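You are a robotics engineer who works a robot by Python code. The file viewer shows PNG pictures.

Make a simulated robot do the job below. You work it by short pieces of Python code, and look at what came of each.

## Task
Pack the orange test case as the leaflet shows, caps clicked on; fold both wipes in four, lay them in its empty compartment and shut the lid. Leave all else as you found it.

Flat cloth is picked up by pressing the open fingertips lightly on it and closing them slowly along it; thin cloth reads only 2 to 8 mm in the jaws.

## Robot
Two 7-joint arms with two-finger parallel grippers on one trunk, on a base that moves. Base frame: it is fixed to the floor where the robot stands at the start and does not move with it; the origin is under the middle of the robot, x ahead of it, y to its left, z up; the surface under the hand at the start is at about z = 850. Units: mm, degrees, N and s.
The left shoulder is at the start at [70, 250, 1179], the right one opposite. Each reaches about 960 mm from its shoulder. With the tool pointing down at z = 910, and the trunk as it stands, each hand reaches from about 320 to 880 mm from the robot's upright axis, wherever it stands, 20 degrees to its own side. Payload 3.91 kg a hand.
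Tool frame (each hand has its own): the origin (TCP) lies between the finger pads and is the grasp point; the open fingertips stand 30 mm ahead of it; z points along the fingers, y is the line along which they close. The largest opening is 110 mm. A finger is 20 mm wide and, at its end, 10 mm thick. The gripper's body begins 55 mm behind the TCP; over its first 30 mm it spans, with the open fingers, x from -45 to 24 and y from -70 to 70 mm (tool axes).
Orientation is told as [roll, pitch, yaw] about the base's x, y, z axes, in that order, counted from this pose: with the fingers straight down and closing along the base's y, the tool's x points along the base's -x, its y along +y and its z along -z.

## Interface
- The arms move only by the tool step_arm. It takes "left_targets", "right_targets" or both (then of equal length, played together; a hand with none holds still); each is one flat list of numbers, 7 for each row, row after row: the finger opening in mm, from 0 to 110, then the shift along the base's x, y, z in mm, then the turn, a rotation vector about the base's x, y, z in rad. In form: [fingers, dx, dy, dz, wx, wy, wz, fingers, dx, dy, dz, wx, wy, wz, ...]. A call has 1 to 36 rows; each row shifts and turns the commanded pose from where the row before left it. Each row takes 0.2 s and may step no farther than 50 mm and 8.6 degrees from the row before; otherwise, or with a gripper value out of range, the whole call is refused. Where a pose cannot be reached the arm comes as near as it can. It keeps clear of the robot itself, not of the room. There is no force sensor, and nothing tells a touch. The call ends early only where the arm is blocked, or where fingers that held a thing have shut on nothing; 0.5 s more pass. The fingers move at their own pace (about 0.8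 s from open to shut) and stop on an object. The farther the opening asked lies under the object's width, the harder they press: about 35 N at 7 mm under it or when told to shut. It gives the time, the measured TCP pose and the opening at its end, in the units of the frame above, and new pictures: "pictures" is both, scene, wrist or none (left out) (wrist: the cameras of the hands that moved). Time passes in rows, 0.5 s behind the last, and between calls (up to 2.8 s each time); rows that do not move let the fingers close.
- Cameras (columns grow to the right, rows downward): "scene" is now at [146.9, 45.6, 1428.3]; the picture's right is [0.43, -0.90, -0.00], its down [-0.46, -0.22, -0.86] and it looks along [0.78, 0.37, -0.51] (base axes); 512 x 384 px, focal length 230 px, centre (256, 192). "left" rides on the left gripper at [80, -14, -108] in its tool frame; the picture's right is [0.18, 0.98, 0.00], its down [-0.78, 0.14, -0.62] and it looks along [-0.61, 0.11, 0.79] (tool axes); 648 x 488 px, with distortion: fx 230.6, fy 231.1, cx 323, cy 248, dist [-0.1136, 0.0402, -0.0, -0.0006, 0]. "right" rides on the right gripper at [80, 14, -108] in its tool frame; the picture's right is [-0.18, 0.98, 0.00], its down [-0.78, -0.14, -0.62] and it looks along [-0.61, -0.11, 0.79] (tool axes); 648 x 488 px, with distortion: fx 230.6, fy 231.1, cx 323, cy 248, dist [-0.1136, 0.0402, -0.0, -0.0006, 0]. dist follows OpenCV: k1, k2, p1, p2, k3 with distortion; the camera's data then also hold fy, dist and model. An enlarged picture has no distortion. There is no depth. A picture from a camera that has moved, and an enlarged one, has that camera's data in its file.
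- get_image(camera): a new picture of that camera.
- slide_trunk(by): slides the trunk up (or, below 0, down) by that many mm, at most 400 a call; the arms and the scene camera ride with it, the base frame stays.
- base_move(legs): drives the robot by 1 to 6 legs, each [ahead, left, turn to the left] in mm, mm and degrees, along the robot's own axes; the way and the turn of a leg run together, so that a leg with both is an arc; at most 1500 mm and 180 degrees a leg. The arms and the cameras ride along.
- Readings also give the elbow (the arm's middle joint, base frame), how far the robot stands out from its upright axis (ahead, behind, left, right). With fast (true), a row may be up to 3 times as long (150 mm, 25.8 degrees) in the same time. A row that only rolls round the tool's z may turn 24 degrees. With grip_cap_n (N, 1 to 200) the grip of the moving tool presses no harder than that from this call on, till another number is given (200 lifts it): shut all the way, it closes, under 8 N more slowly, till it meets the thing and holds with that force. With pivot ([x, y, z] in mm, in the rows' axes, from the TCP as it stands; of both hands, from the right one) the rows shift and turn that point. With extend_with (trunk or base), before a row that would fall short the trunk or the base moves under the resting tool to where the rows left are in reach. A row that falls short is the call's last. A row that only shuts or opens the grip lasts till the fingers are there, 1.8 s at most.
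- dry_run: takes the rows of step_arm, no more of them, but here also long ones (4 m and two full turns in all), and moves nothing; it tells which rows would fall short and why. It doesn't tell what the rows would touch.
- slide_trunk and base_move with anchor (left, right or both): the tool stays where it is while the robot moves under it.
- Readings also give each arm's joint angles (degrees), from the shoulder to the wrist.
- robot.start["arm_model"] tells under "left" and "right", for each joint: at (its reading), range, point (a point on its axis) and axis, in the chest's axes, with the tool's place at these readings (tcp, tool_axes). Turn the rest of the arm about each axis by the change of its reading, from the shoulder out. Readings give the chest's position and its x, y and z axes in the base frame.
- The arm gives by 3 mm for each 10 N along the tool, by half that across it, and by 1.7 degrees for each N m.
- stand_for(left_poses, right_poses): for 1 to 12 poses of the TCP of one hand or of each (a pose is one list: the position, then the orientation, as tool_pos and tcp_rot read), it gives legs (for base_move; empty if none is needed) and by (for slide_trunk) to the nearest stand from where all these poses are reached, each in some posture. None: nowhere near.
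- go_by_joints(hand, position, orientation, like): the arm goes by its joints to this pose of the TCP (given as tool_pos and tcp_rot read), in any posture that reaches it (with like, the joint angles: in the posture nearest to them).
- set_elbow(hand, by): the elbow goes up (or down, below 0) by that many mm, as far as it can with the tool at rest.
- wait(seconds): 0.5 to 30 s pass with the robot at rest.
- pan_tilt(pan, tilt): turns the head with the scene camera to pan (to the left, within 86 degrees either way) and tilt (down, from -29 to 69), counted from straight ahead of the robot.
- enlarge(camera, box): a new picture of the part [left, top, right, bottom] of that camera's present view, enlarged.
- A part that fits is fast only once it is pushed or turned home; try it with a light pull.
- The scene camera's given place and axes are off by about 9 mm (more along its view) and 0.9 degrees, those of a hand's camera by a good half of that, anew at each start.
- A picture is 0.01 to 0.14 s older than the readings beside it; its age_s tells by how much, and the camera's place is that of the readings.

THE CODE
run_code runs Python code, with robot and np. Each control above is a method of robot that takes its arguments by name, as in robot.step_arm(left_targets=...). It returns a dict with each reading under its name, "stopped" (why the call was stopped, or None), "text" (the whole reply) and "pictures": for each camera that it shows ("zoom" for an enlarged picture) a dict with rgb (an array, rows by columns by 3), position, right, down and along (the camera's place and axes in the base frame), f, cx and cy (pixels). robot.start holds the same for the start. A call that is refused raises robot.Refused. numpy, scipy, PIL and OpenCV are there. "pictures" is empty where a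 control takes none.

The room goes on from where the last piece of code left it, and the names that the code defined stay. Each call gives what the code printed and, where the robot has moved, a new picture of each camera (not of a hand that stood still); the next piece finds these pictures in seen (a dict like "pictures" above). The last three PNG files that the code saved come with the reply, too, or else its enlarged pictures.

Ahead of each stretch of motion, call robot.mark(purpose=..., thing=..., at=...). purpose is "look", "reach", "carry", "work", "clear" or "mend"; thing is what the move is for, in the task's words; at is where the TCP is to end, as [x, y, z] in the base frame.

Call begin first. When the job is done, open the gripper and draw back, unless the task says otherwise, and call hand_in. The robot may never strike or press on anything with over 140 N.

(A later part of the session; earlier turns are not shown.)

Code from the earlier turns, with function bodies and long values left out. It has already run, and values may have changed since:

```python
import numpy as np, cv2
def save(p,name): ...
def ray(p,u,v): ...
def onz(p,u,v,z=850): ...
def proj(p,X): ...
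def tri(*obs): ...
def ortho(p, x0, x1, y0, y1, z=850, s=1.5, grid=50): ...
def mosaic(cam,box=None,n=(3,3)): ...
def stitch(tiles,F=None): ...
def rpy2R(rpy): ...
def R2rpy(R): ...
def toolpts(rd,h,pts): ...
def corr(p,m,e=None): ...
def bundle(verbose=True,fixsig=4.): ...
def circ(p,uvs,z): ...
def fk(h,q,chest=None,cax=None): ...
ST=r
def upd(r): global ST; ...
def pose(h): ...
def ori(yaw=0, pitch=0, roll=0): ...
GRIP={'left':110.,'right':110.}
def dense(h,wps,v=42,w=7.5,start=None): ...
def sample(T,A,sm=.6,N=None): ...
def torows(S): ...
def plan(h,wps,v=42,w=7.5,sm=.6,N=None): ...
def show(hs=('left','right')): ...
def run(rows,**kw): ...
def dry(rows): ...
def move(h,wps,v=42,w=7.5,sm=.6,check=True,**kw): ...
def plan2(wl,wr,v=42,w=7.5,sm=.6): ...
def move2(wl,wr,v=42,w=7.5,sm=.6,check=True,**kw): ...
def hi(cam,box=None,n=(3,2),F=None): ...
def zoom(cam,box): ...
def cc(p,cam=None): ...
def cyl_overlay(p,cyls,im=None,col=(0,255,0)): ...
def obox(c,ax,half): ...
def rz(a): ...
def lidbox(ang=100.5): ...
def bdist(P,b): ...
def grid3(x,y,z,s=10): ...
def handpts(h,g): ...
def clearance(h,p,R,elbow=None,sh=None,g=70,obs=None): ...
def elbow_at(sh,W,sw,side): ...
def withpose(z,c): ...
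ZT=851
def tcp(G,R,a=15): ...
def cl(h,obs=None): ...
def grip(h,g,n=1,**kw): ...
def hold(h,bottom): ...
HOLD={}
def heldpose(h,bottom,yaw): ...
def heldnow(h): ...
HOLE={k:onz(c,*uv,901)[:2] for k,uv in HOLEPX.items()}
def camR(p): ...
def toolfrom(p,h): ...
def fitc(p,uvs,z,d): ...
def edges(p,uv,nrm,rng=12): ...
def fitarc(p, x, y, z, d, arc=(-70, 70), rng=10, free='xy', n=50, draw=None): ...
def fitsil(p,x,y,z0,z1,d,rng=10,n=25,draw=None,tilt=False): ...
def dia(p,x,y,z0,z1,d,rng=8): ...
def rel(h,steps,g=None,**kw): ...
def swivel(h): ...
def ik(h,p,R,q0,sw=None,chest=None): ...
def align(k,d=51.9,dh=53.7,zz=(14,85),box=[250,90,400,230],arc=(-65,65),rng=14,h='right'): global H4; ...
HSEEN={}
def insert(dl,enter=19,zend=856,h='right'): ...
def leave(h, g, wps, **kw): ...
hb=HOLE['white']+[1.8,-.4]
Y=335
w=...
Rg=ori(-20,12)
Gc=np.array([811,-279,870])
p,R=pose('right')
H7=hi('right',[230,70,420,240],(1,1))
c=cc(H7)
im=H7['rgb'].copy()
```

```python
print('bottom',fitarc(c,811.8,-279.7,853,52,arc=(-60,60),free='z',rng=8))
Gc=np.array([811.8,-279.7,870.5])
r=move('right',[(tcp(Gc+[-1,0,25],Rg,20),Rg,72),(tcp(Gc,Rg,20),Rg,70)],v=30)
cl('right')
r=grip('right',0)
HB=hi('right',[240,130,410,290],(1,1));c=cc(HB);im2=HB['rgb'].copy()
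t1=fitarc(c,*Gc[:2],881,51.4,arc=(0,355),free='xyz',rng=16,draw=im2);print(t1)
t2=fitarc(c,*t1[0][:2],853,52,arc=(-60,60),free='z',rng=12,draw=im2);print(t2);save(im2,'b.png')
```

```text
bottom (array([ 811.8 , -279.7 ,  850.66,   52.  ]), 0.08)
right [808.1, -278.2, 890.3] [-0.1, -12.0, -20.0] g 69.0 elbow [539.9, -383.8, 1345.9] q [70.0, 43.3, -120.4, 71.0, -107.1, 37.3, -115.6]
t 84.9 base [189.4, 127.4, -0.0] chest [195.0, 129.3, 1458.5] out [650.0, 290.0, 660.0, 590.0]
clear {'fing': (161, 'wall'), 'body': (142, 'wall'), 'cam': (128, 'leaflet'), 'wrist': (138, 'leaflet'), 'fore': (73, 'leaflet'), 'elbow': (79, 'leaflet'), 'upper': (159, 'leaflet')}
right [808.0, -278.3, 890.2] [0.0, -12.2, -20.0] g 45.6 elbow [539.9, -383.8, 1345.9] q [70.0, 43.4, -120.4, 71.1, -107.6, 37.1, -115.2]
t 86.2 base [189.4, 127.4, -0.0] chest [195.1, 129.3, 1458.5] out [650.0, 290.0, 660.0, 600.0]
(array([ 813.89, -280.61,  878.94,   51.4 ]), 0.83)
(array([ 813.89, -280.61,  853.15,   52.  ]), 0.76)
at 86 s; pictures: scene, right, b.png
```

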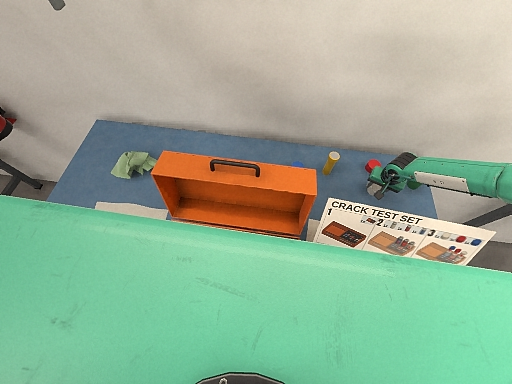

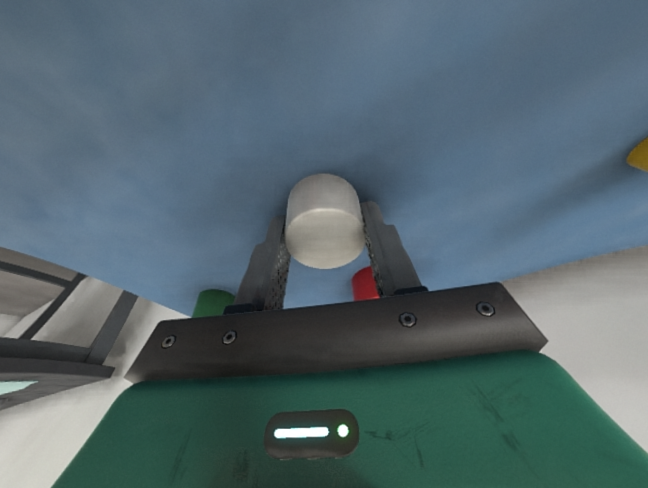

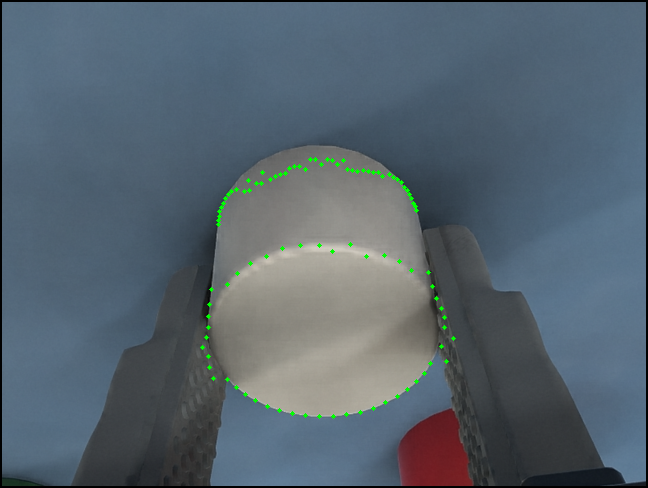

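```python
HB=zoom('right',[270,160,380,280]);c=cc(HB)
im=c['rgb'].copy()
for d in(48,50,52):
    t1=fitarc(c,812,-279.7,881+(52-d)*1.5,d,arc=(110,250),free='xyz',rng=16)
    t0=fitarc(cc(H7),811.8,-279.7,881+(52-d)*3,d,arc=(0,355),free='xyz',rng=10)
    print(d,t1,t0)
save(cyl_overlay(c,[(811.8,-279.7,881,51.4),(811.8,-279.7,850.7,52)]),'a.png')
```

```text
48 (array([ 795.28, -268.5 ,  901.39,   48.  ]), 0.5) (array([ 810.19, -279.65,  893.4 ,   48.  ]), 0.71)
50 (array([ 827.18, -286.83,  869.68,   50.  ]), 0.1) (array([ 809.04, -278.35,  885.92,   50.  ]), 0.08)
52 (array([ 831.81, -289.17,  865.37,   52.  ]), 0.08) (array([ 812.76, -280.16,  879.22,   52.  ]), 0.1)
at 86 s; pictures: a.png
```

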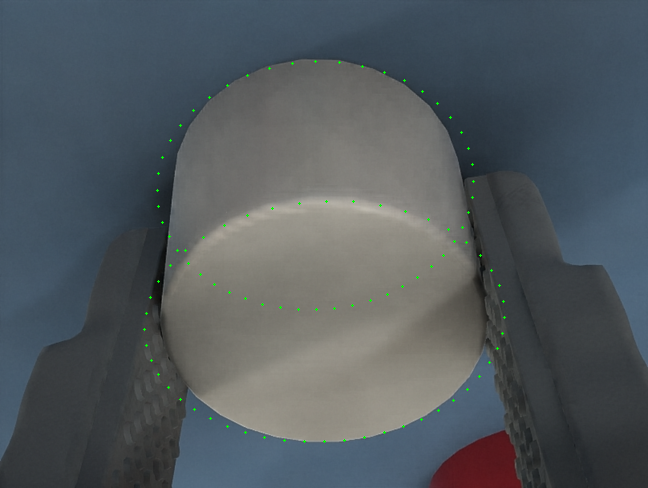

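```python
r=grip('right',0,n=2,grip_cap_n=8)
HB=zoom('right',[270,160,380,280]);c=cc(HB)
save(cyl_overlay(c,[(811.8,-279.7,881,51.4),(811.8,-279.7,850.7,52)]),'a.png')
```

```text
right [808.3, -278.4, 890.2] [-0.1, -12.1, -20.0] g 48.3 elbow [539.9, -383.8, 1345.9] q [70.0, 43.4, -120.4, 71.0, -107.4, 37.2, -115.4]
t 86.9 base [189.4, 127.4, -0.0] chest [195.1, 129.3, 1458.5] out [650.0, 290.0, 660.0, 590.0]
at 87 s; pictures: scene, a.png
```

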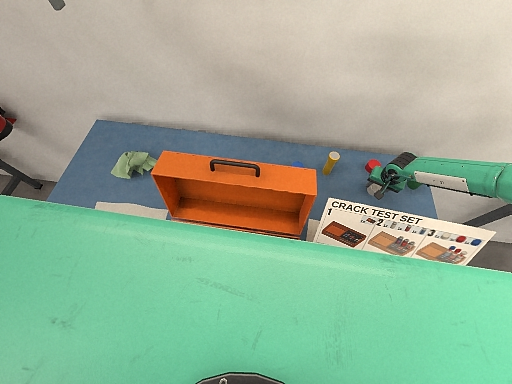

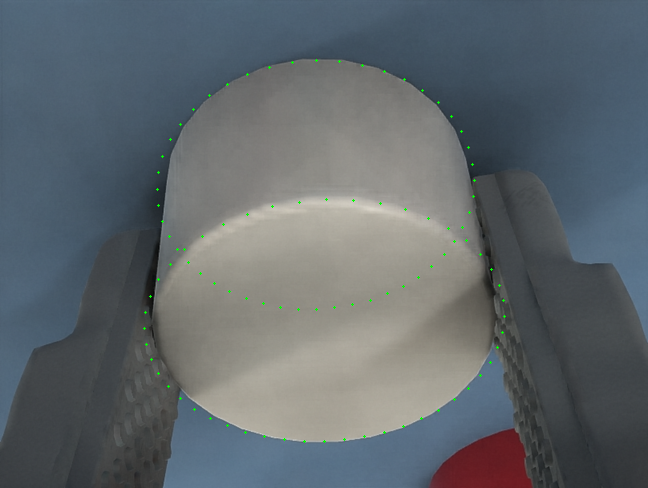

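```python
hold('right',[811.8,-279.5,851])
hb=np.array([483.2,50.5]);Y=-35
robot.mark(purpose='carry',thing='white cap',at=list(heldpose('right',[*hb,965],Y)[0]))
w=[heldpose('right',[808,-278,930],-20)+(0,32),heldpose('right',[785,-250,1130],-20),heldpose('right',[610,-55,1195],-25),heldpose('right',[510,45,1160],-30),heldpose('right',[*hb,1040],Y),heldpose('right',[*hb,990],Y)+(0,30)]
r=move('right',w)
cl('right');print(swivel('right'),heldnow('right'))
H8=hi('right',[240,90,470,290],(2,2),1100);c=cc(H8);im=H8['rgb'].copy();b,_=heldnow('right')
print('can',fitsil(c,*hb,915,950,51.9,rng=16,draw=im));save(cyl_overlay(c,[(*b,52),(b[0],b[1],b[2]+30,51.4)],im),'a.png')
```

```text
right [479.2, 52.7, 1029.9] [-0.1, -12.4, -35.0] g 50.7 elbow [633.1, -214.0, 1348.3] q [75.2, 15.7, -126.6, 130.2, -133.2, 82.9, -18.1]
t 93.0 base [189.4, 127.4, -0.0] chest [194.5, 130.7, 1459.2] out [570.0, 290.0, 660.0, 420.0]
clear {'fing': (64, 'lidR'), 'body': (44, 'lidtop'), 'cam': (142, 'lidtop'), 'wrist': (77, 'lidtop'), 'fore': (87, 'lidtop'), 'elbow': (120, 'leaflet'), 'upper': (163, 'leaflet')}
82.7 (array([482.46,  50.61, 990.72]), array([-0.,  0.,  1.]))
can (array([484.21,  49.43,   0.  ,   0.  ]), 0.02)
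at 93 s; pictures: scene, right, a.png
```

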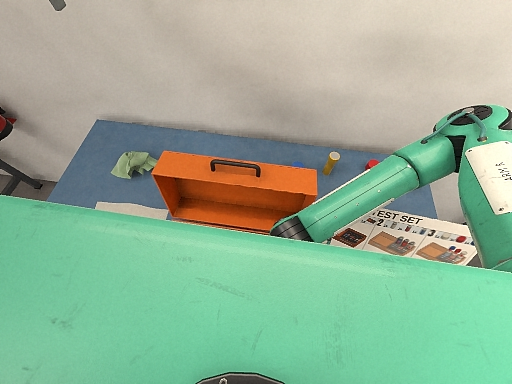

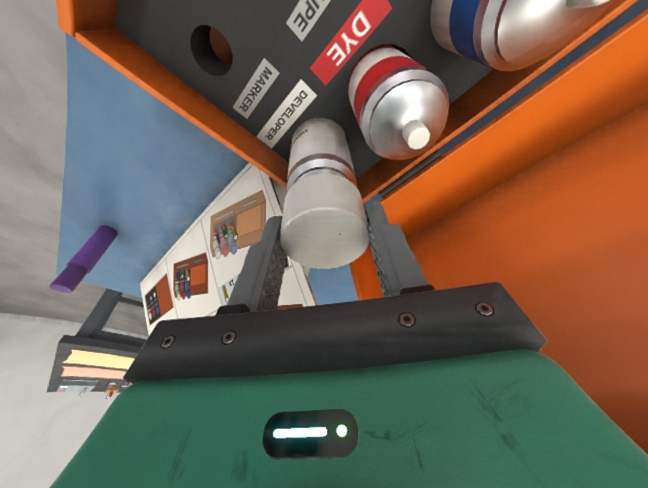

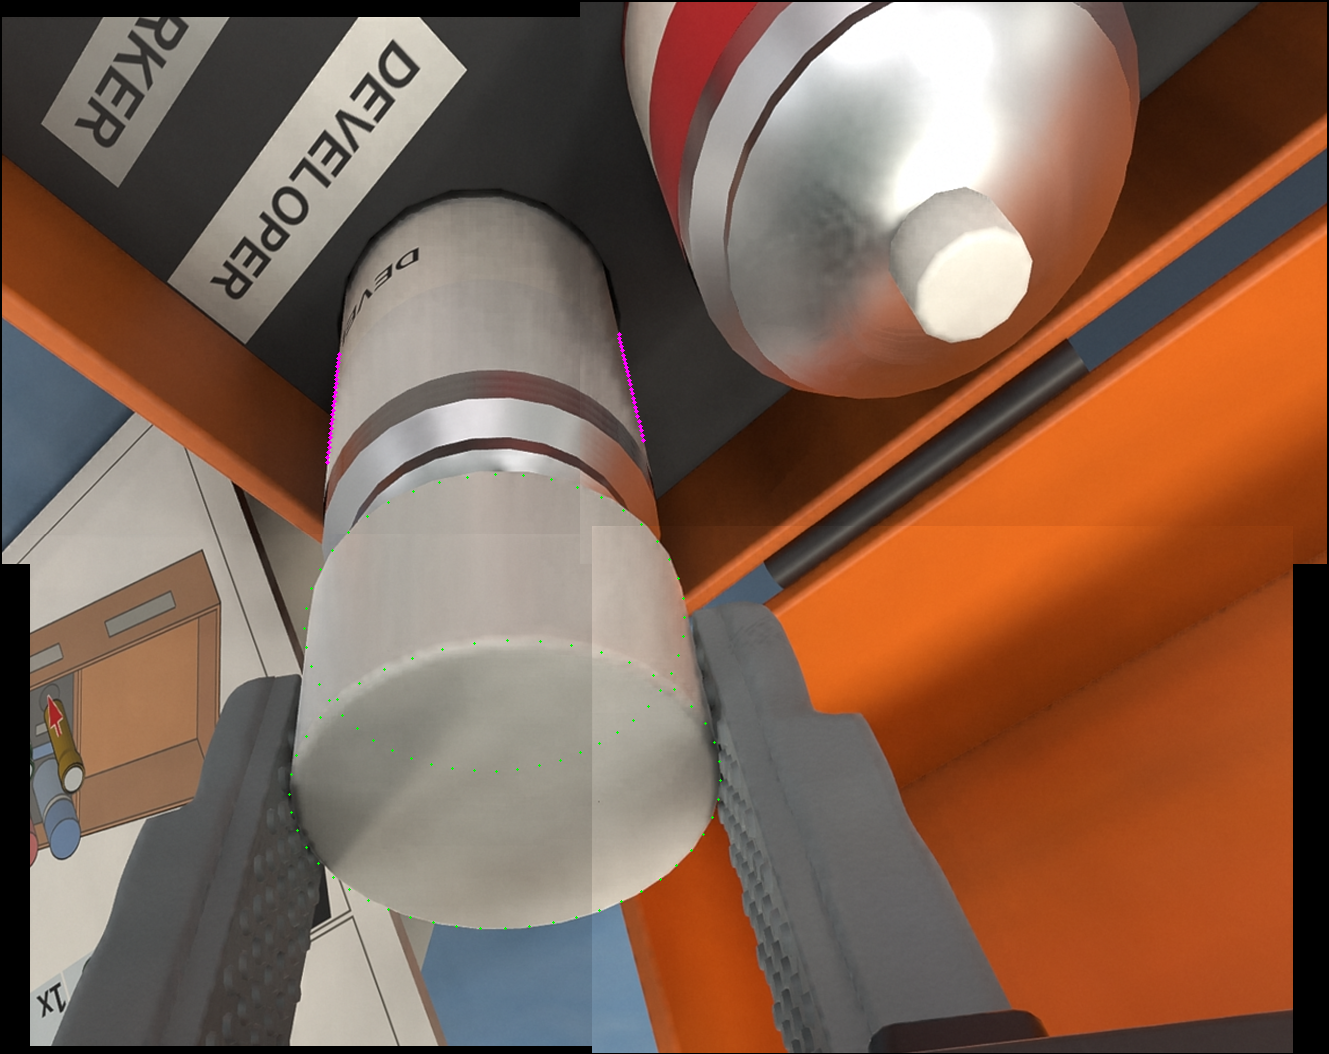

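```python
print('cap top',fitarc(c,b[0],b[1],b[2]+30,51.4,arc=(100,260),free='xy',rng=8),'cap bottom',fitarc(c,b[0],b[1],b[2],52,arc=(-65,65),free='xy',rng=8),'sil',fitsil(c,b[0],b[1],b[2]+2,b[2]+14,51.9,rng=6))
for nm,uv,d in(('label top',(488,371),51.9),('body top',(490,398),51.9)):
    o,dd=ray(c,*uv);t=(np.linalg.norm(o[:2]-[484.2,49.4])-d/2)/np.linalg.norm(dd[:2]);print(nm,(o+t*dd)[2])
for z,d in((963,51.9),(967,46),(970,46)):print(fitarc(c,484.2,49.4,z,d,arc=(-60,60),free='zd',rng=8))
print('red nozzle',onz(c,974,286,992))
```

```text
cap top (array([ 482.59,   50.56, 1020.72,   51.4 ]), 0.13) cap bottom (array([482.31,  51.01, 990.72,  52.  ]), 0.13) sil (array([483.02,  50.39,   0.  ,   0.  ]), 0.05)
label top 961.8956039108859
body top 969.140633266547
(array([484.2 ,  49.4 , 961.34,  51.77]), 0.02)
(array([484.2 ,  49.4 , 967.68,  46.22]), 0.21)
(array([484.2 ,  49.4 , 970.2 ,  46.56]), 0.17)
red nozzle [484.44 119.95 992.  ]
at 93 s; pictures: none, as the robot has not moved
```

```python
robot.mark(purpose='work',thing='white cap: press on',at=[481,51,1006])
r=rel('right',[[1.7,-1.2,-4],[0,0,-7],[0,0,-6],[0,0,-4]])
print(heldnow('right'))
def caplook(hb,name='a.png'):
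    global H9
    H9=zoom('right',[255,110,405,280]);c=cc(H9);im=H9['rgb'].copy();b,_=heldnow('right')
    can=fitsil(c,*hb,915,950,51.9,rng=10,draw=im);print('can',can)
    print('label top z',fitarc(c,*can[0][:2],961.5,51.9,arc=(-50,50),free='z',rng=6))
    print('cap top',fitarc(c,b[0],b[1],b[2]+30,51.4,arc=(110,250),free='xy',rng=10),'z if centred',fitarc(c,*can[0][:2],b[2]+30,51.4,arc=(130,230),free='z',rng=10))
    im=cv2.resize(H9['rgb'],None,fx=1.6,fy=1.6,interpolation=cv2.INTER_CUBIC);save(im,name)
caplook([484.2,49.4])
```

```text
right [480.9, 51.4, 1009.4] [-0.1, -12.4, -35.0] g 50.7 elbow [628.9, -215.2, 1336.9] q [73.4, 15.7, -128.1, 127.7, -135.3, 81.4, -18.7]
t 94.1 base [189.4, 127.4, -0.0] chest [194.4, 130.5, 1459.3] out [570.0, 290.0, 660.0, 420.0]
(array([484.16,  49.31, 970.22]), array([-0.,  0.,  1.]))
can (array([484.04,  49.74,   0.  ,   0.  ]), 0.06)
label top z (array([484.04,  49.74, 961.42,  51.9 ]), 0.06)
cap top (array([ 484.35,   49.38, 1000.22,   51.4 ]), 0.12) z if centred (array([ 484.04,   49.74, 1000.58,   51.4 ]), 0.08)
at 94 s; pictures: scene, right, a.png
```

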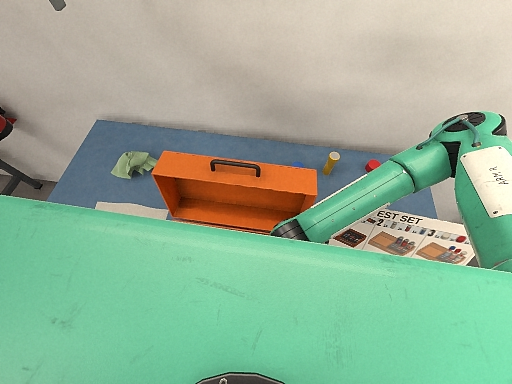

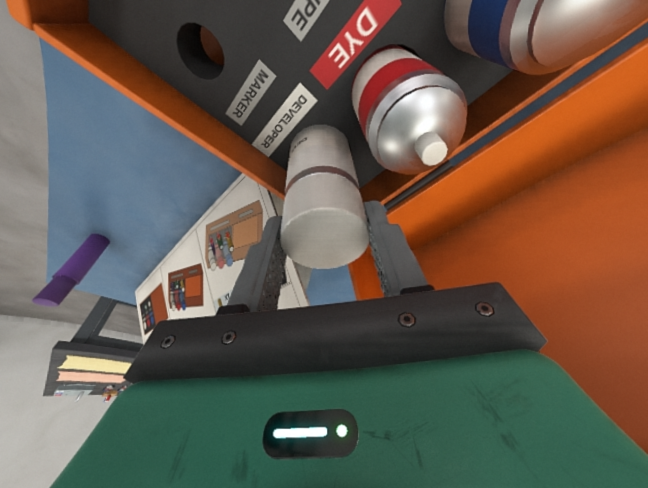

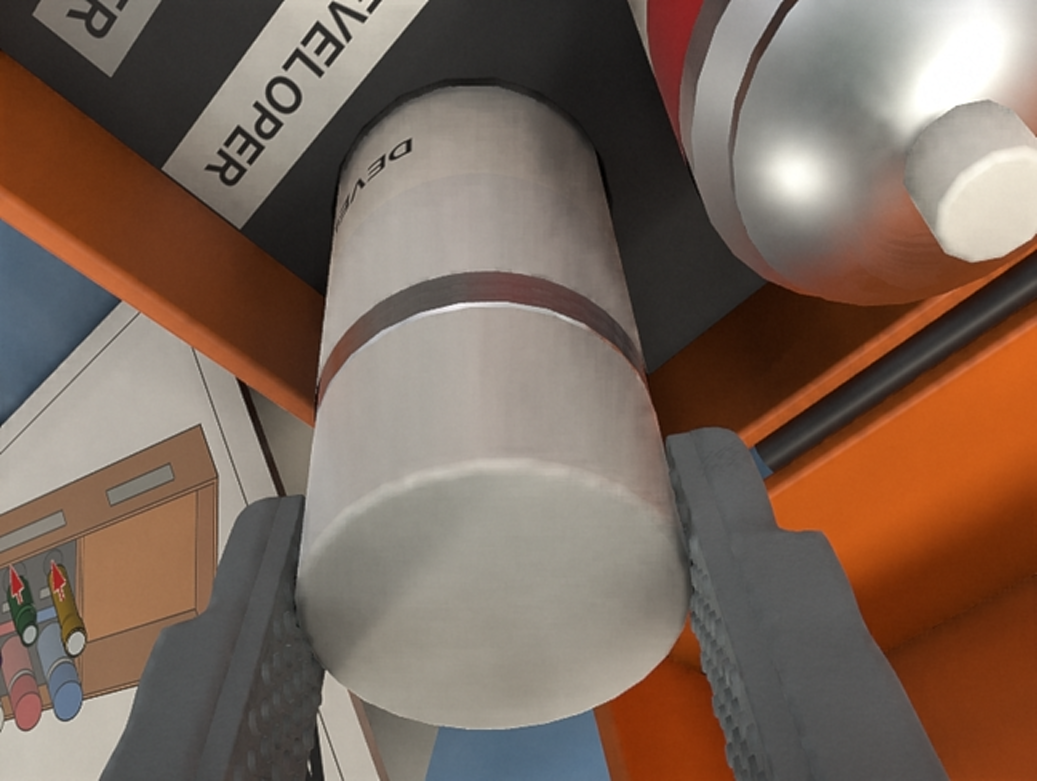

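```python
r=rel('right',[[0,0,-1],[0,0,-2],[0,0,-3],[0,0,-3],[0,0,-2]],grip_cap_n=18)
print(heldnow('right'));caplook([484.2,49.4])
```

```text
right [480.4, 51.5, 1003.2] [-0.2, -12.4, -34.7] g 50.7 elbow [628.1, -213.9, 1332.9] q [72.9, 15.5, -128.5, 126.9, -135.8, 81.0, -19.1]
t 95.4 base [189.4, 127.4, -0.0] chest [193.7, 130.6, 1459.2] out [570.0, 290.0, 660.0, 420.0]
(array([483.64,  49.37, 964.02]), array([-0.,  0.,  1.]))
can (array([483.82,  49.78,   0.  ,   0.  ]), 0.06)
label top z (array([483.82,  49.78, 961.2 ,  51.9 ]), 0.05)
cap top (array([483.16,  47.15, 994.02,  51.4 ]), 0.57) z if centred (array([483.82,  49.78, 994.92,  51.4 ]), 0.72)
at 95 s; pictures: scene, right, a.png
```

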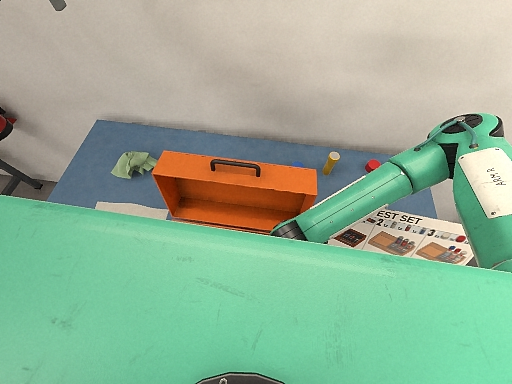

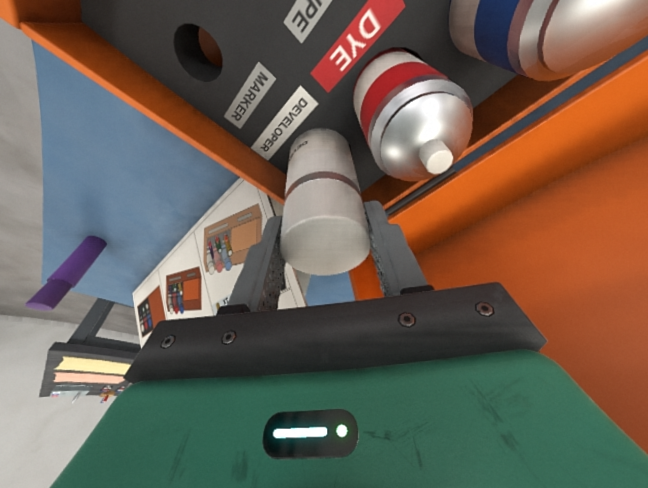

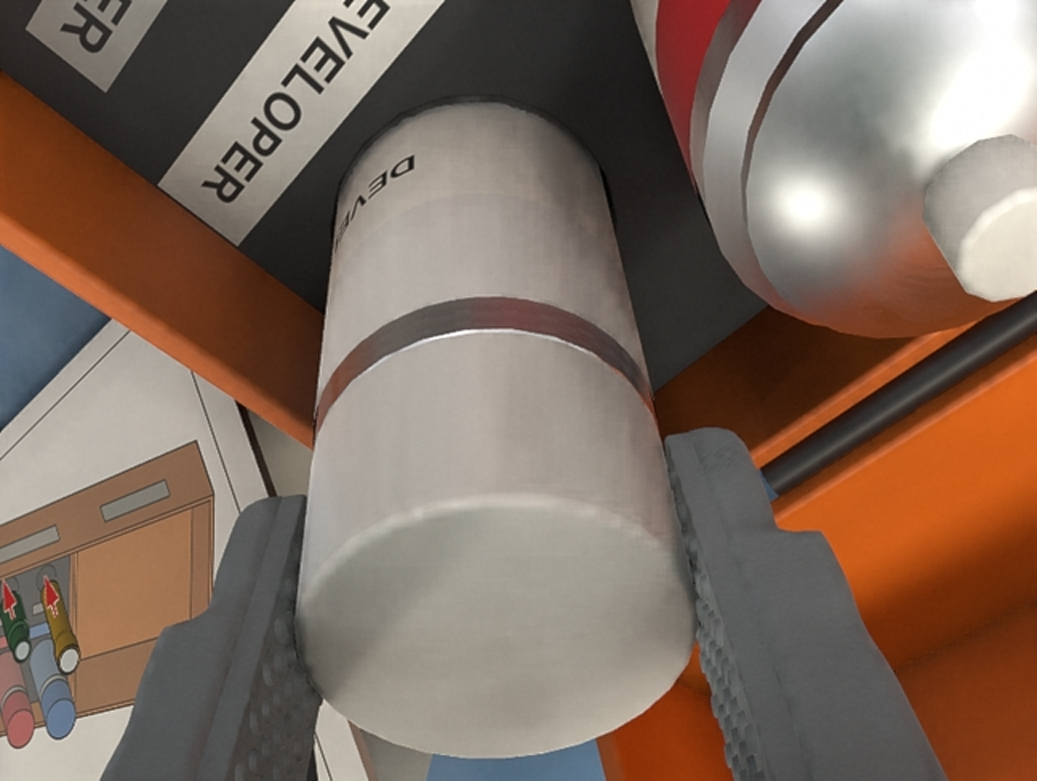

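```python
robot.mark(purpose='work',thing='white cap: light pull',at=[481,51,1012])
r=rel('right',[[0,0,5],[0,0,5],[0,0,3]])
print(heldnow('right'));caplook([484.2,49.4])
```

```text
right [481.8, 51.3, 1009.8] [-0.2, -12.3, -34.9] g 50.4 elbow [629.1, -216.0, 1336.8] q [73.5, 15.9, -127.9, 127.7, -135.1, 81.4, -19.0]
t 96.3 base [189.4, 127.4, -0.0] chest [194.4, 130.6, 1459.3] out [570.0, 290.0, 660.0, 420.0]
(array([484.97,  49.2 , 970.61]), array([-0.,  0.,  1.]))
can (array([484.74,  49.74,   0.  ,   0.  ]), 0.06)
label top z (array([484.74,  49.74, 962.45,  51.9 ]), 0.41)
cap top (array([ 484.56,   47.48, 1000.61,   51.4 ]), 0.76) z if centred (array([ 484.74,   49.74, 1001.29,   51.4 ]), 0.74)
at 96 s; pictures: scene, right, a.png
```

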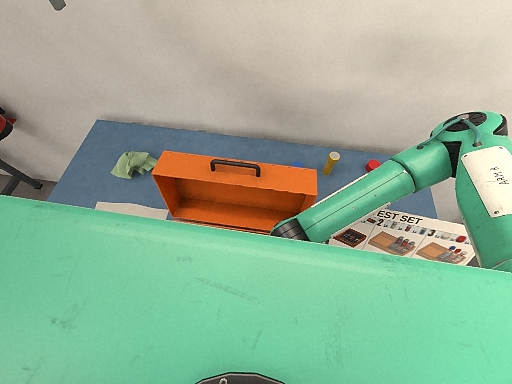

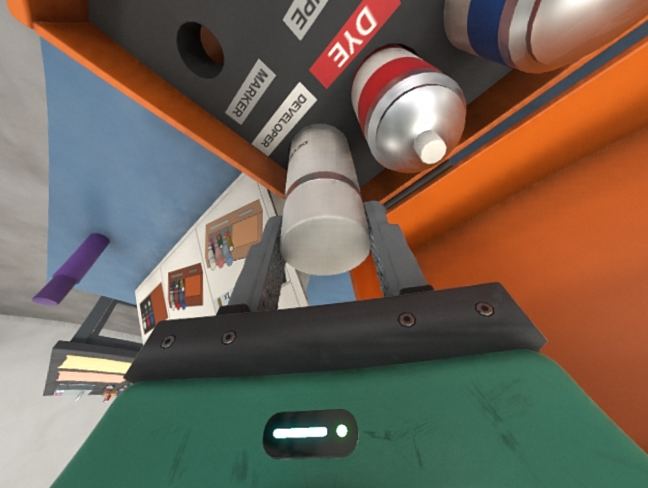

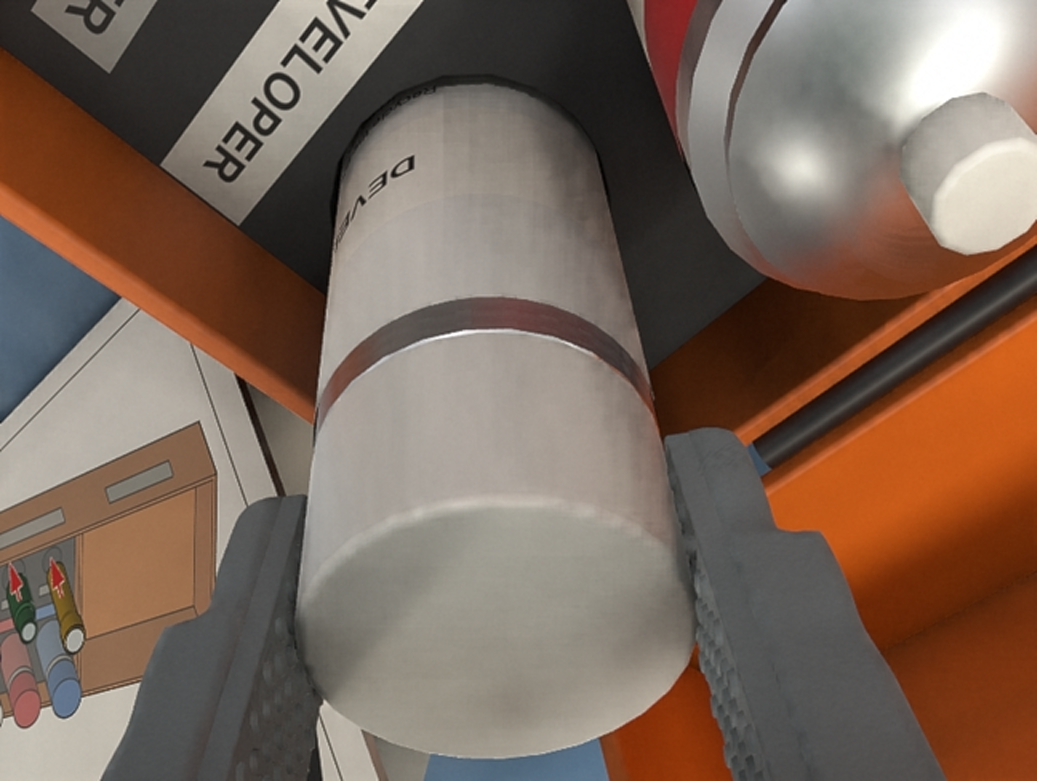

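```python
r=grip('right',0,n=1,grip_cap_n=5)
Za=zoom('right',[255,110,405,280]);save(np.hstack([H9['rgb'],Za['rgb']]),'a.png')
r=rel('right',[[-.5,0,-3.5],[0,0,-3.5]])
print(heldnow('right'))
```

```text
right [481.5, 51.7, 1009.8] [-0.3, -12.3, -34.9] g 50.7 elbow [629.0, -215.1, 1337.0] q [73.5, 15.7, -127.8, 127.7, -135.0, 81.4, -19.0]
t 97.0 base [189.4, 127.4, -0.0] chest [194.7, 130.6, 1459.4] out [570.0, 290.0, 660.0, 420.0]
right [480.6, 51.2, 1003.5] [-0.3, -12.2, -34.9] g 50.7 elbow [628.1, -215.1, 1333.1] q [72.8, 15.7, -128.3, 127.0, -135.7, 81.1, -19.0]
t 97.7 base [189.4, 127.4, -0.0] chest [194.7, 130.6, 1459.4] out [570.0, 290.0, 660.0, 420.0]
(array([483.68,  49.09, 964.31]), array([0., 0., 1.]))
at 98 s; pictures: scene, right, a.png
```

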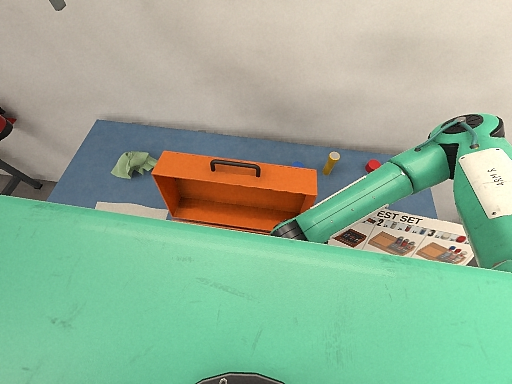

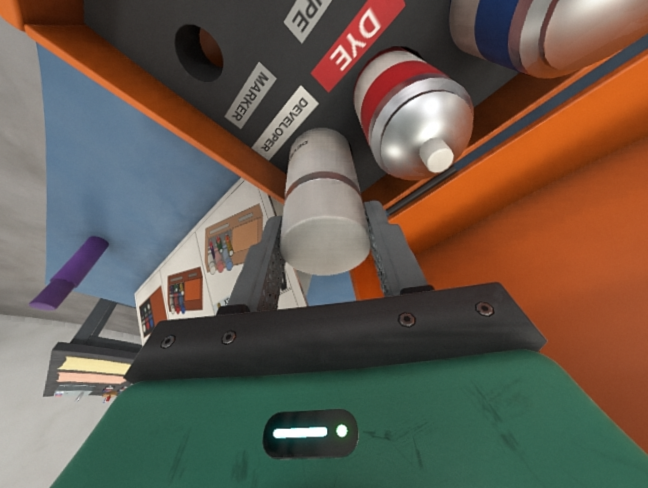

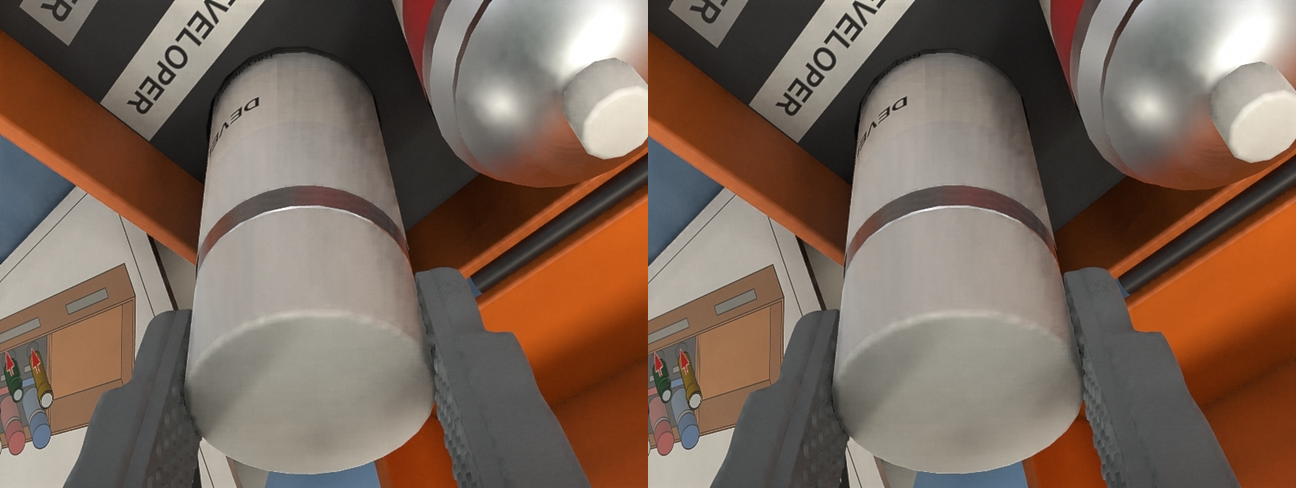

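```python
def leave(h,g,wps,cap=None,**kw):
    GRIP[h]=g;rows=plan(h,wps,**kw);rows={h:np.vstack([[[g,0,0,0,0,0,0]],rows])}
    t=dry(rows)
    if 'every row is in reach' not in t: print('DRY:',t);raise RuntimeError('unreachable')
    return run(rows,**({} if cap is None else dict(grip_cap_n=cap)))
Rg=ori(-20,14);Gc=np.array([916.8,-278.3,870.5])
p,R=pose('right')
robot.mark(purpose='reach',thing='red cap',at=list(tcp(Gc,Rg,20)))
r=leave('right',58,[(p+[0,0,50],R,60,32),([505,50,1190],ori(-28,12),70),([600,-50,1225],Rg,76),([860,-250,1130],Rg,76),(tcp(Gc+[-8,2,85],Rg,20),Rg,76)],cap=200)
cl('right');print(swivel('right'))
def capfind(Gc):
    global H7
    H7=hi('right',[230,70,420,240],(1,1));c=cc(H7);im=H7['rgb'].copy()
    t=fitarc(c,*Gc[:2],881,51.4,arc=(0,355),free='xyz',rng=16,draw=im);print(t);print('bottom',fitarc(c,*t[0][:2],t[0][2]-30,52,arc=(-60,60),free='z',rng=8));save(im,'a.png');return t[0]
t=capfind(Gc)
```

```text
right [905.0, -275.2, 974.5] [0.4, -14.0, -20.1] g 73.8 elbow [572.1, -358.0, 1376.9] q [76.8, 38.8, -117.2, 61.6, -95.2, 44.0, -128.4]
t 103.4 base [189.4, 127.4, -0.0] chest [195.7, 129.2, 1459.2] out [750.0, 290.0, 660.0, 570.0]
clear {'fing': (62, 'wall'), 'body': (49, 'wall'), 'cam': (152, 'wall'), 'wrist': (77, 'wall'), 'fore': (93, 'wall'), 'elbow': (137, 'leaflet'), 'upper': (188, 'leaflet')}
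62.9
(array([ 918.99, -278.97,  879.93,   51.4 ]), 0.13)
bottom (array([ 918.99, -278.97,  848.66,   52.  ]), 0.08)
at 103 s; pictures: scene, right, a.png
```

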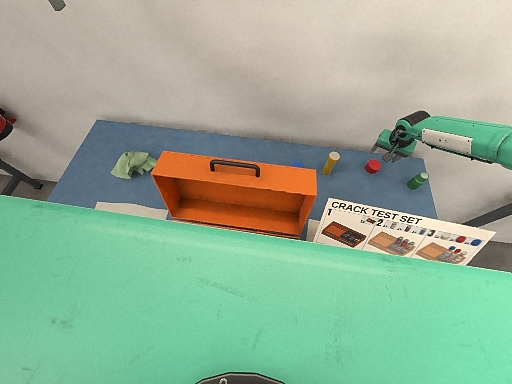

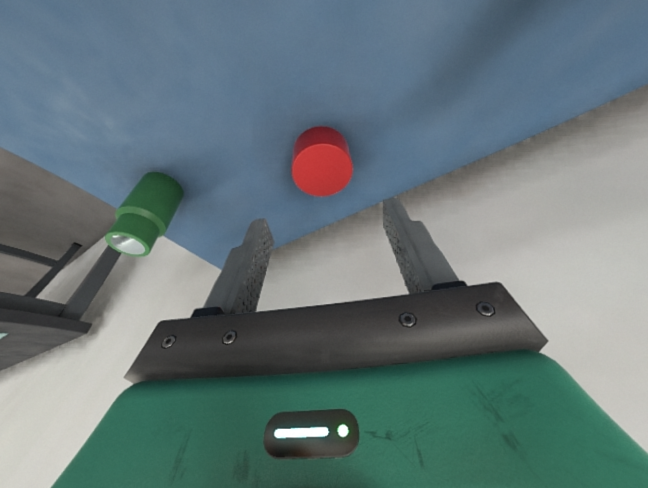

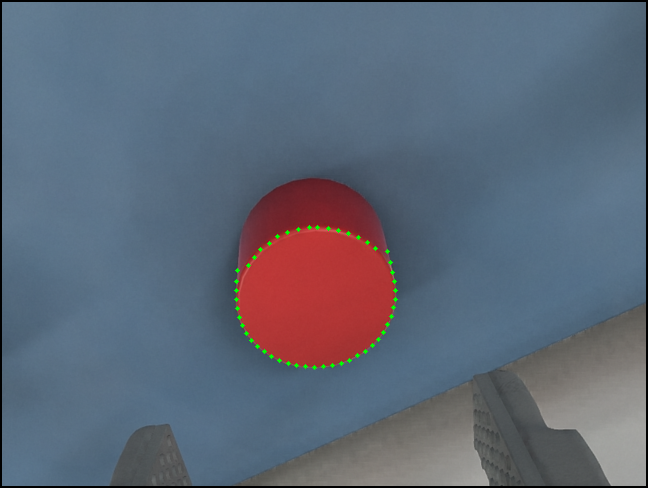

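```python
Gc=np.array([918.6,-278.8,869.8])
r=move('right',[(tcp(Gc+[-1,0,25],Rg,20),Rg,68),(tcp(Gc,Rg,20),Rg,64)],v=30)
cl('right')
r=grip('right',0,grip_cap_n=8)
assert 46<ST['right_gripper_width']<53
hold('right',[918.6,-278.8,850])
hb=np.array([483.2,121.2]);Y=-35
robot.mark(purpose='carry',thing='red cap',at=list(heldpose('right',[*hb,970],Y)[0]))
w=[heldpose('right',[912,-277,930],-20)+(0,32),heldpose('right',[830,-230,1110],-20),heldpose('right',[630,-30,1200],-25),heldpose('right',[510,105,1175],-30),heldpose('right',[*hb,1050],Y),heldpose('right',[*hb,990],Y)+(0,30)]
r=move('right',w)
cl('right');print(swivel('right'),heldnow('right'))
def capalign(hb):
    global H8
    H8=zoom('right',[255,110,405,280]);c=cc(H8);im=H8['rgb'].copy();b,_=heldnow('right')
    can=fitsil(c,*hb,915,950,51.9,rng=14,draw=im);print('can',can)
    t=fitarc(c,b[0],b[1],b[2]+30,51.4,arc=(110,250),free='xy',rng=8,draw=im);u=fitarc(c,b[0],b[1],b[2],52,arc=(-55,55),free='xy',rng=8,draw=im)
    print('cap top',t,'cap bottom',u,'delta',can[0][:2]-(t[0][:2]+u[0][:2])/2)
    save(cv2.resize(im,None,fx=1.6,fy=1.6,interpolation=cv2.INTER_CUBIC),'a.png');return can[0][:2],can[0][:2]-(t[0][:2]+u[0][:2])/2
can,dl=capalign(hb)
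```

```text
right [914.4, -276.5, 888.8] [-0.3, -13.9, -19.5] g 65.4 elbow [580.9, -305.1, 1307.1] q [65.9, 29.9, -113.4, 42.5, -89.7, 39.5, -139.3]
t 104.9 base [189.4, 127.4, -0.0] chest [195.6, 129.4, 1459.2] out [760.0, 290.0, 660.0, 510.0]
clear {'fing': (55, 'wall'), 'body': (39, 'wall'), 'cam': (143, 'wall'), 'wrist': (67, 'wall'), 'fore': (83, 'wall'), 'elbow': (74, 'leaflet'), 'upper': (118, 'leaflet')}
right [914.2, -276.5, 889.2] [-0.3, -13.8, -19.9] g 50.4 elbow [580.9, -305.1, 1307.1] q [65.9, 29.9, -113.4, 42.6, -89.8, 39.6, -138.8]
t 106.3 base [189.4, 127.4, -0.0] chest [195.4, 129.4, 1459.2] out [760.0, 290.0, 660.0, 510.0]
right [478.9, 124.8, 1029.6] [-0.2, -13.8, -34.8] g 51.3 elbow [651.0, -110.0, 1374.1] q [79.3, 0.6, -127.2, 122.6, -124.5, 79.8, -12.0]
t 112.3 base [189.4, 127.4, -0.0] chest [194.7, 131.2, 1459.6] out [570.0, 290.0, 660.0, 320.0]
clear {'fing': (66, 'lidbot'), 'body': (45, 'lidtop'), 'cam': (144, 'lidtop'), 'wrist': (79, 'lidtop'), 'fore': (89, 'lidtop'), 'elbow': (106, 'lidtop'), 'upper': (188, 'lidtop')}
78.2 (array([482.6, 121.5, 990.4]), array([-0., -0.,  1.]))
can (array([482.96, 120.71,   0.  ,   0.  ]), 0.07)
cap top (array([ 484.17,  121.26, 1020.4 ,   51.4 ]), 0.09) cap bottom (array([483.39, 122.24, 990.4 ,  52.  ]), 0.06) delta [-0.82 -1.04]
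at 112 s; pictures: scene, right, a.png
```

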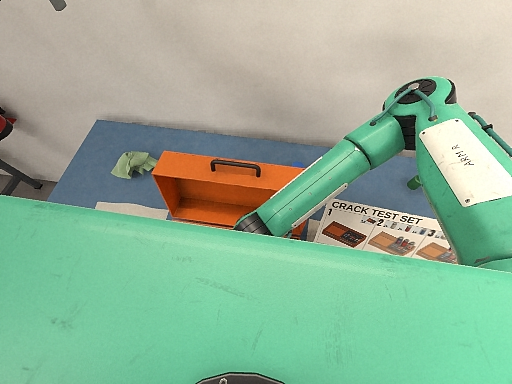

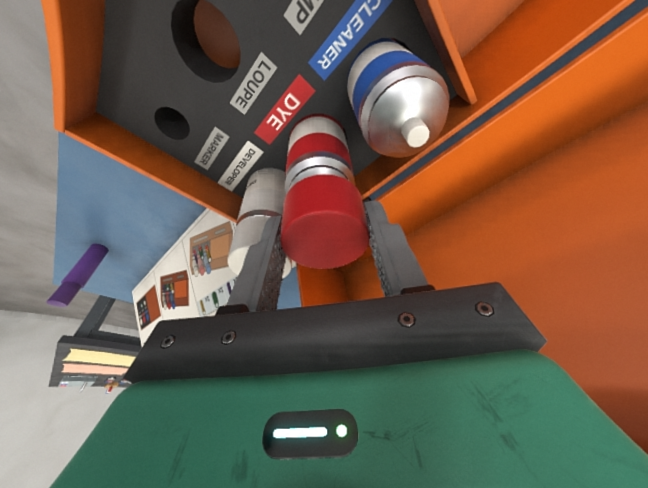

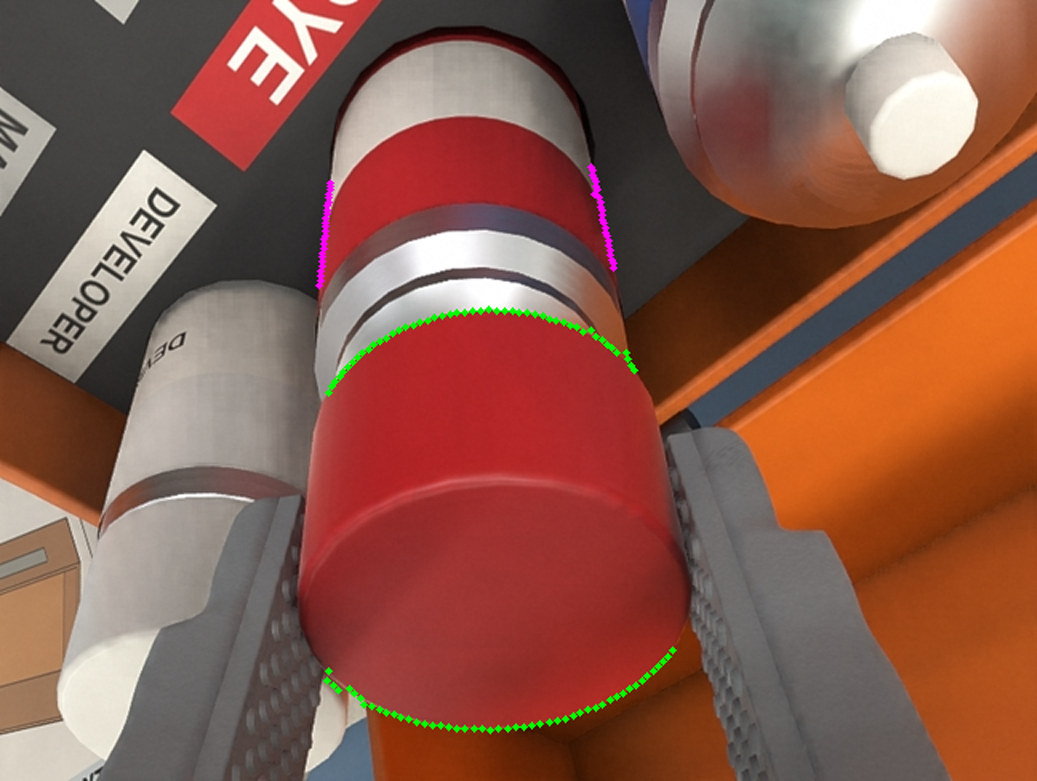

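```python
def capon(dl,thing):
    p,_=pose('right');robot.mark(purpose='work',thing=thing+': press on, light pull',at=list(p+[dl[0],dl[1],-22]))
    d=heldnow('right')[0][2]-969.7
    rel('right',[[dl[0],dl[1],-d*.2],[0,0,-d*.33],[0,0,-d*.28],[0,0,-d*.19]]);z0=heldnow('right')[0][2]
    A=zoom('right',[255,110,405,280])
    rel('right',[[0,0,-.5],[0,0,-1.5],[0,0,-3],[0,0,-3],[0,0,-2]],grip_cap_n=20);z1=heldnow('right')[0][2]
    B=zoom('right',[255,110,405,280])
    rel('right',[[0,0,5],[0,0,6],[0,0,4]],grip_cap_n=8);z2=heldnow('right')[0][2]
    Cc=zoom('right',[255,110,405,280]);print(z0,z1,z2)
    save(np.hstack([x['rgb'][:,100:548] for x in(A,B,Cc)]),'a.png');return z0,z1,z2
zz=capon(dl,'red cap')
```

```text
right [477.8, 122.8, 1009.7] [-0.2, -13.8, -34.8] g 51.3 elbow [647.1, -109.0, 1359.8] q [77.4, 0.4, -129.1, 120.6, -126.7, 78.8, -12.0]
t 113.6 base [189.4, 127.4, -0.0] chest [194.8, 131.2, 1459.6] out [570.0, 290.0, 660.0, 320.0]
right [478.2, 123.3, 1006.6] [-0.3, -14.2, -34.6] g 51.0 elbow [647.1, -107.0, 1358.0] q [77.0, 0.1, -129.3, 120.0, -126.9, 78.9, -12.2]
t 114.9 base [189.4, 127.3, -0.0] chest [193.9, 130.7, 1459.8] out [570.0, 290.0, 660.0, 320.0]
right [477.8, 122.9, 1013.6] [0.0, -13.9, -35.0] g 51.3 elbow [648.0, -110.1, 1362.0] q [77.7, 0.6, -128.7, 121.2, -126.5, 79.3, -11.7]
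t 115.9 base [189.4, 127.4, -0.0] chest [194.6, 131.4, 1459.6] out [570.0, 290.0, 660.0, 320.0]
970.4989309156807 967.4353040594477 974.4057892187587
at 116 s; pictures: scene, right, a.png
```

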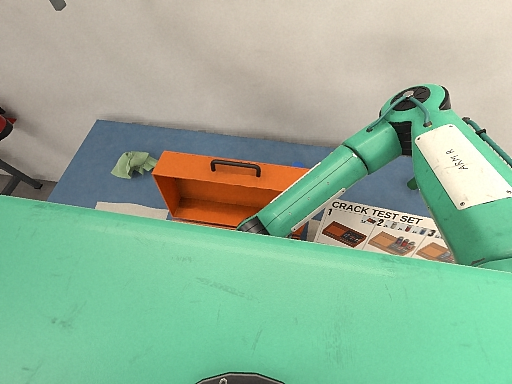

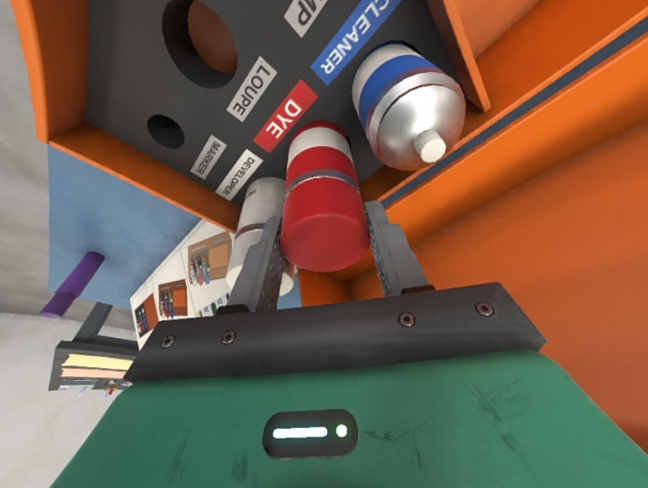

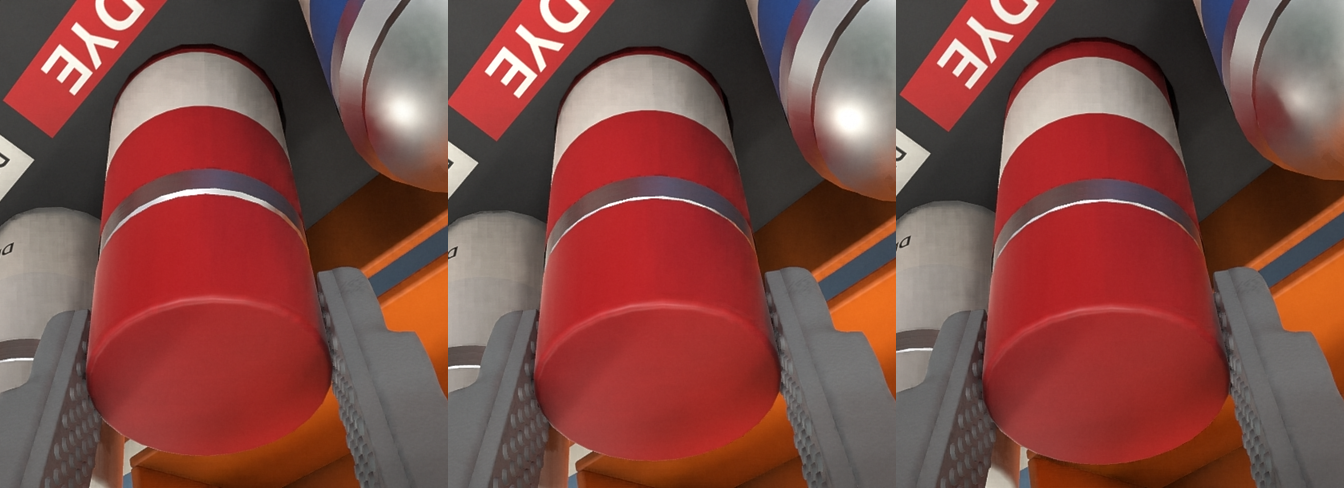

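```python
r=rel('right',[[0,0,-3.5],[0,0,-3.5]])
Rg=ori(10,13);Gc=np.array([854,33.5,870.5])
p,R=pose('right')
robot.mark(purpose='reach',thing='blue cap',at=list(tcp(Gc,Rg,20)))
r=leave('right',58,[(p+[0,0,50],R,60,32),([505,110,1200],ori(-28,13),70),([600,70,1250],ori(-15,13),76),([830,35,1200],Rg,76),(tcp(Gc+[-4,0,85],Rg,20),Rg,76)],cap=200)
cl('right');print(swivel('right'))
t=capfind(Gc)
```

```text
right [478.3, 123.3, 1006.6] [-0.1, -13.9, -35.0] g 51.3 elbow [647.1, -109.0, 1357.2] q [77.0, 0.4, -129.2, 120.2, -127.0, 78.9, -11.9]
t 116.6 base [189.4, 127.4, -0.0] chest [194.8, 131.3, 1459.7] out [570.0, 290.0, 660.0, 320.0]
right [845.5, 32.6, 975.4] [-0.1, -12.8, 10.3] g 75.6 elbow [633.1, -234.0, 1370.0] q [77.7, 18.8, -118.2, 75.5, -108.0, 48.7, -121.0]
t 121.7 base [189.4, 127.4, -0.0] chest [195.6, 130.5, 1461.1] out [690.0, 290.0, 660.0, 450.0]
clear {'fing': (129, 'wall'), 'body': (109, 'lidback'), 'cam': (43, 'lidback'), 'wrist': (89, 'lidtop'), 'fore': (82, 'lidtop'), 'elbow': (139, 'leaflet'), 'upper': (185, 'leaflet')}
69.9
(array([854.79,  35.25, 880.64,  51.4 ]), 0.17)
bottom (array([854.79,  35.25, 849.6 ,  52.  ]), 0.08)
at 122 s; pictures: scene, right, a.png
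```

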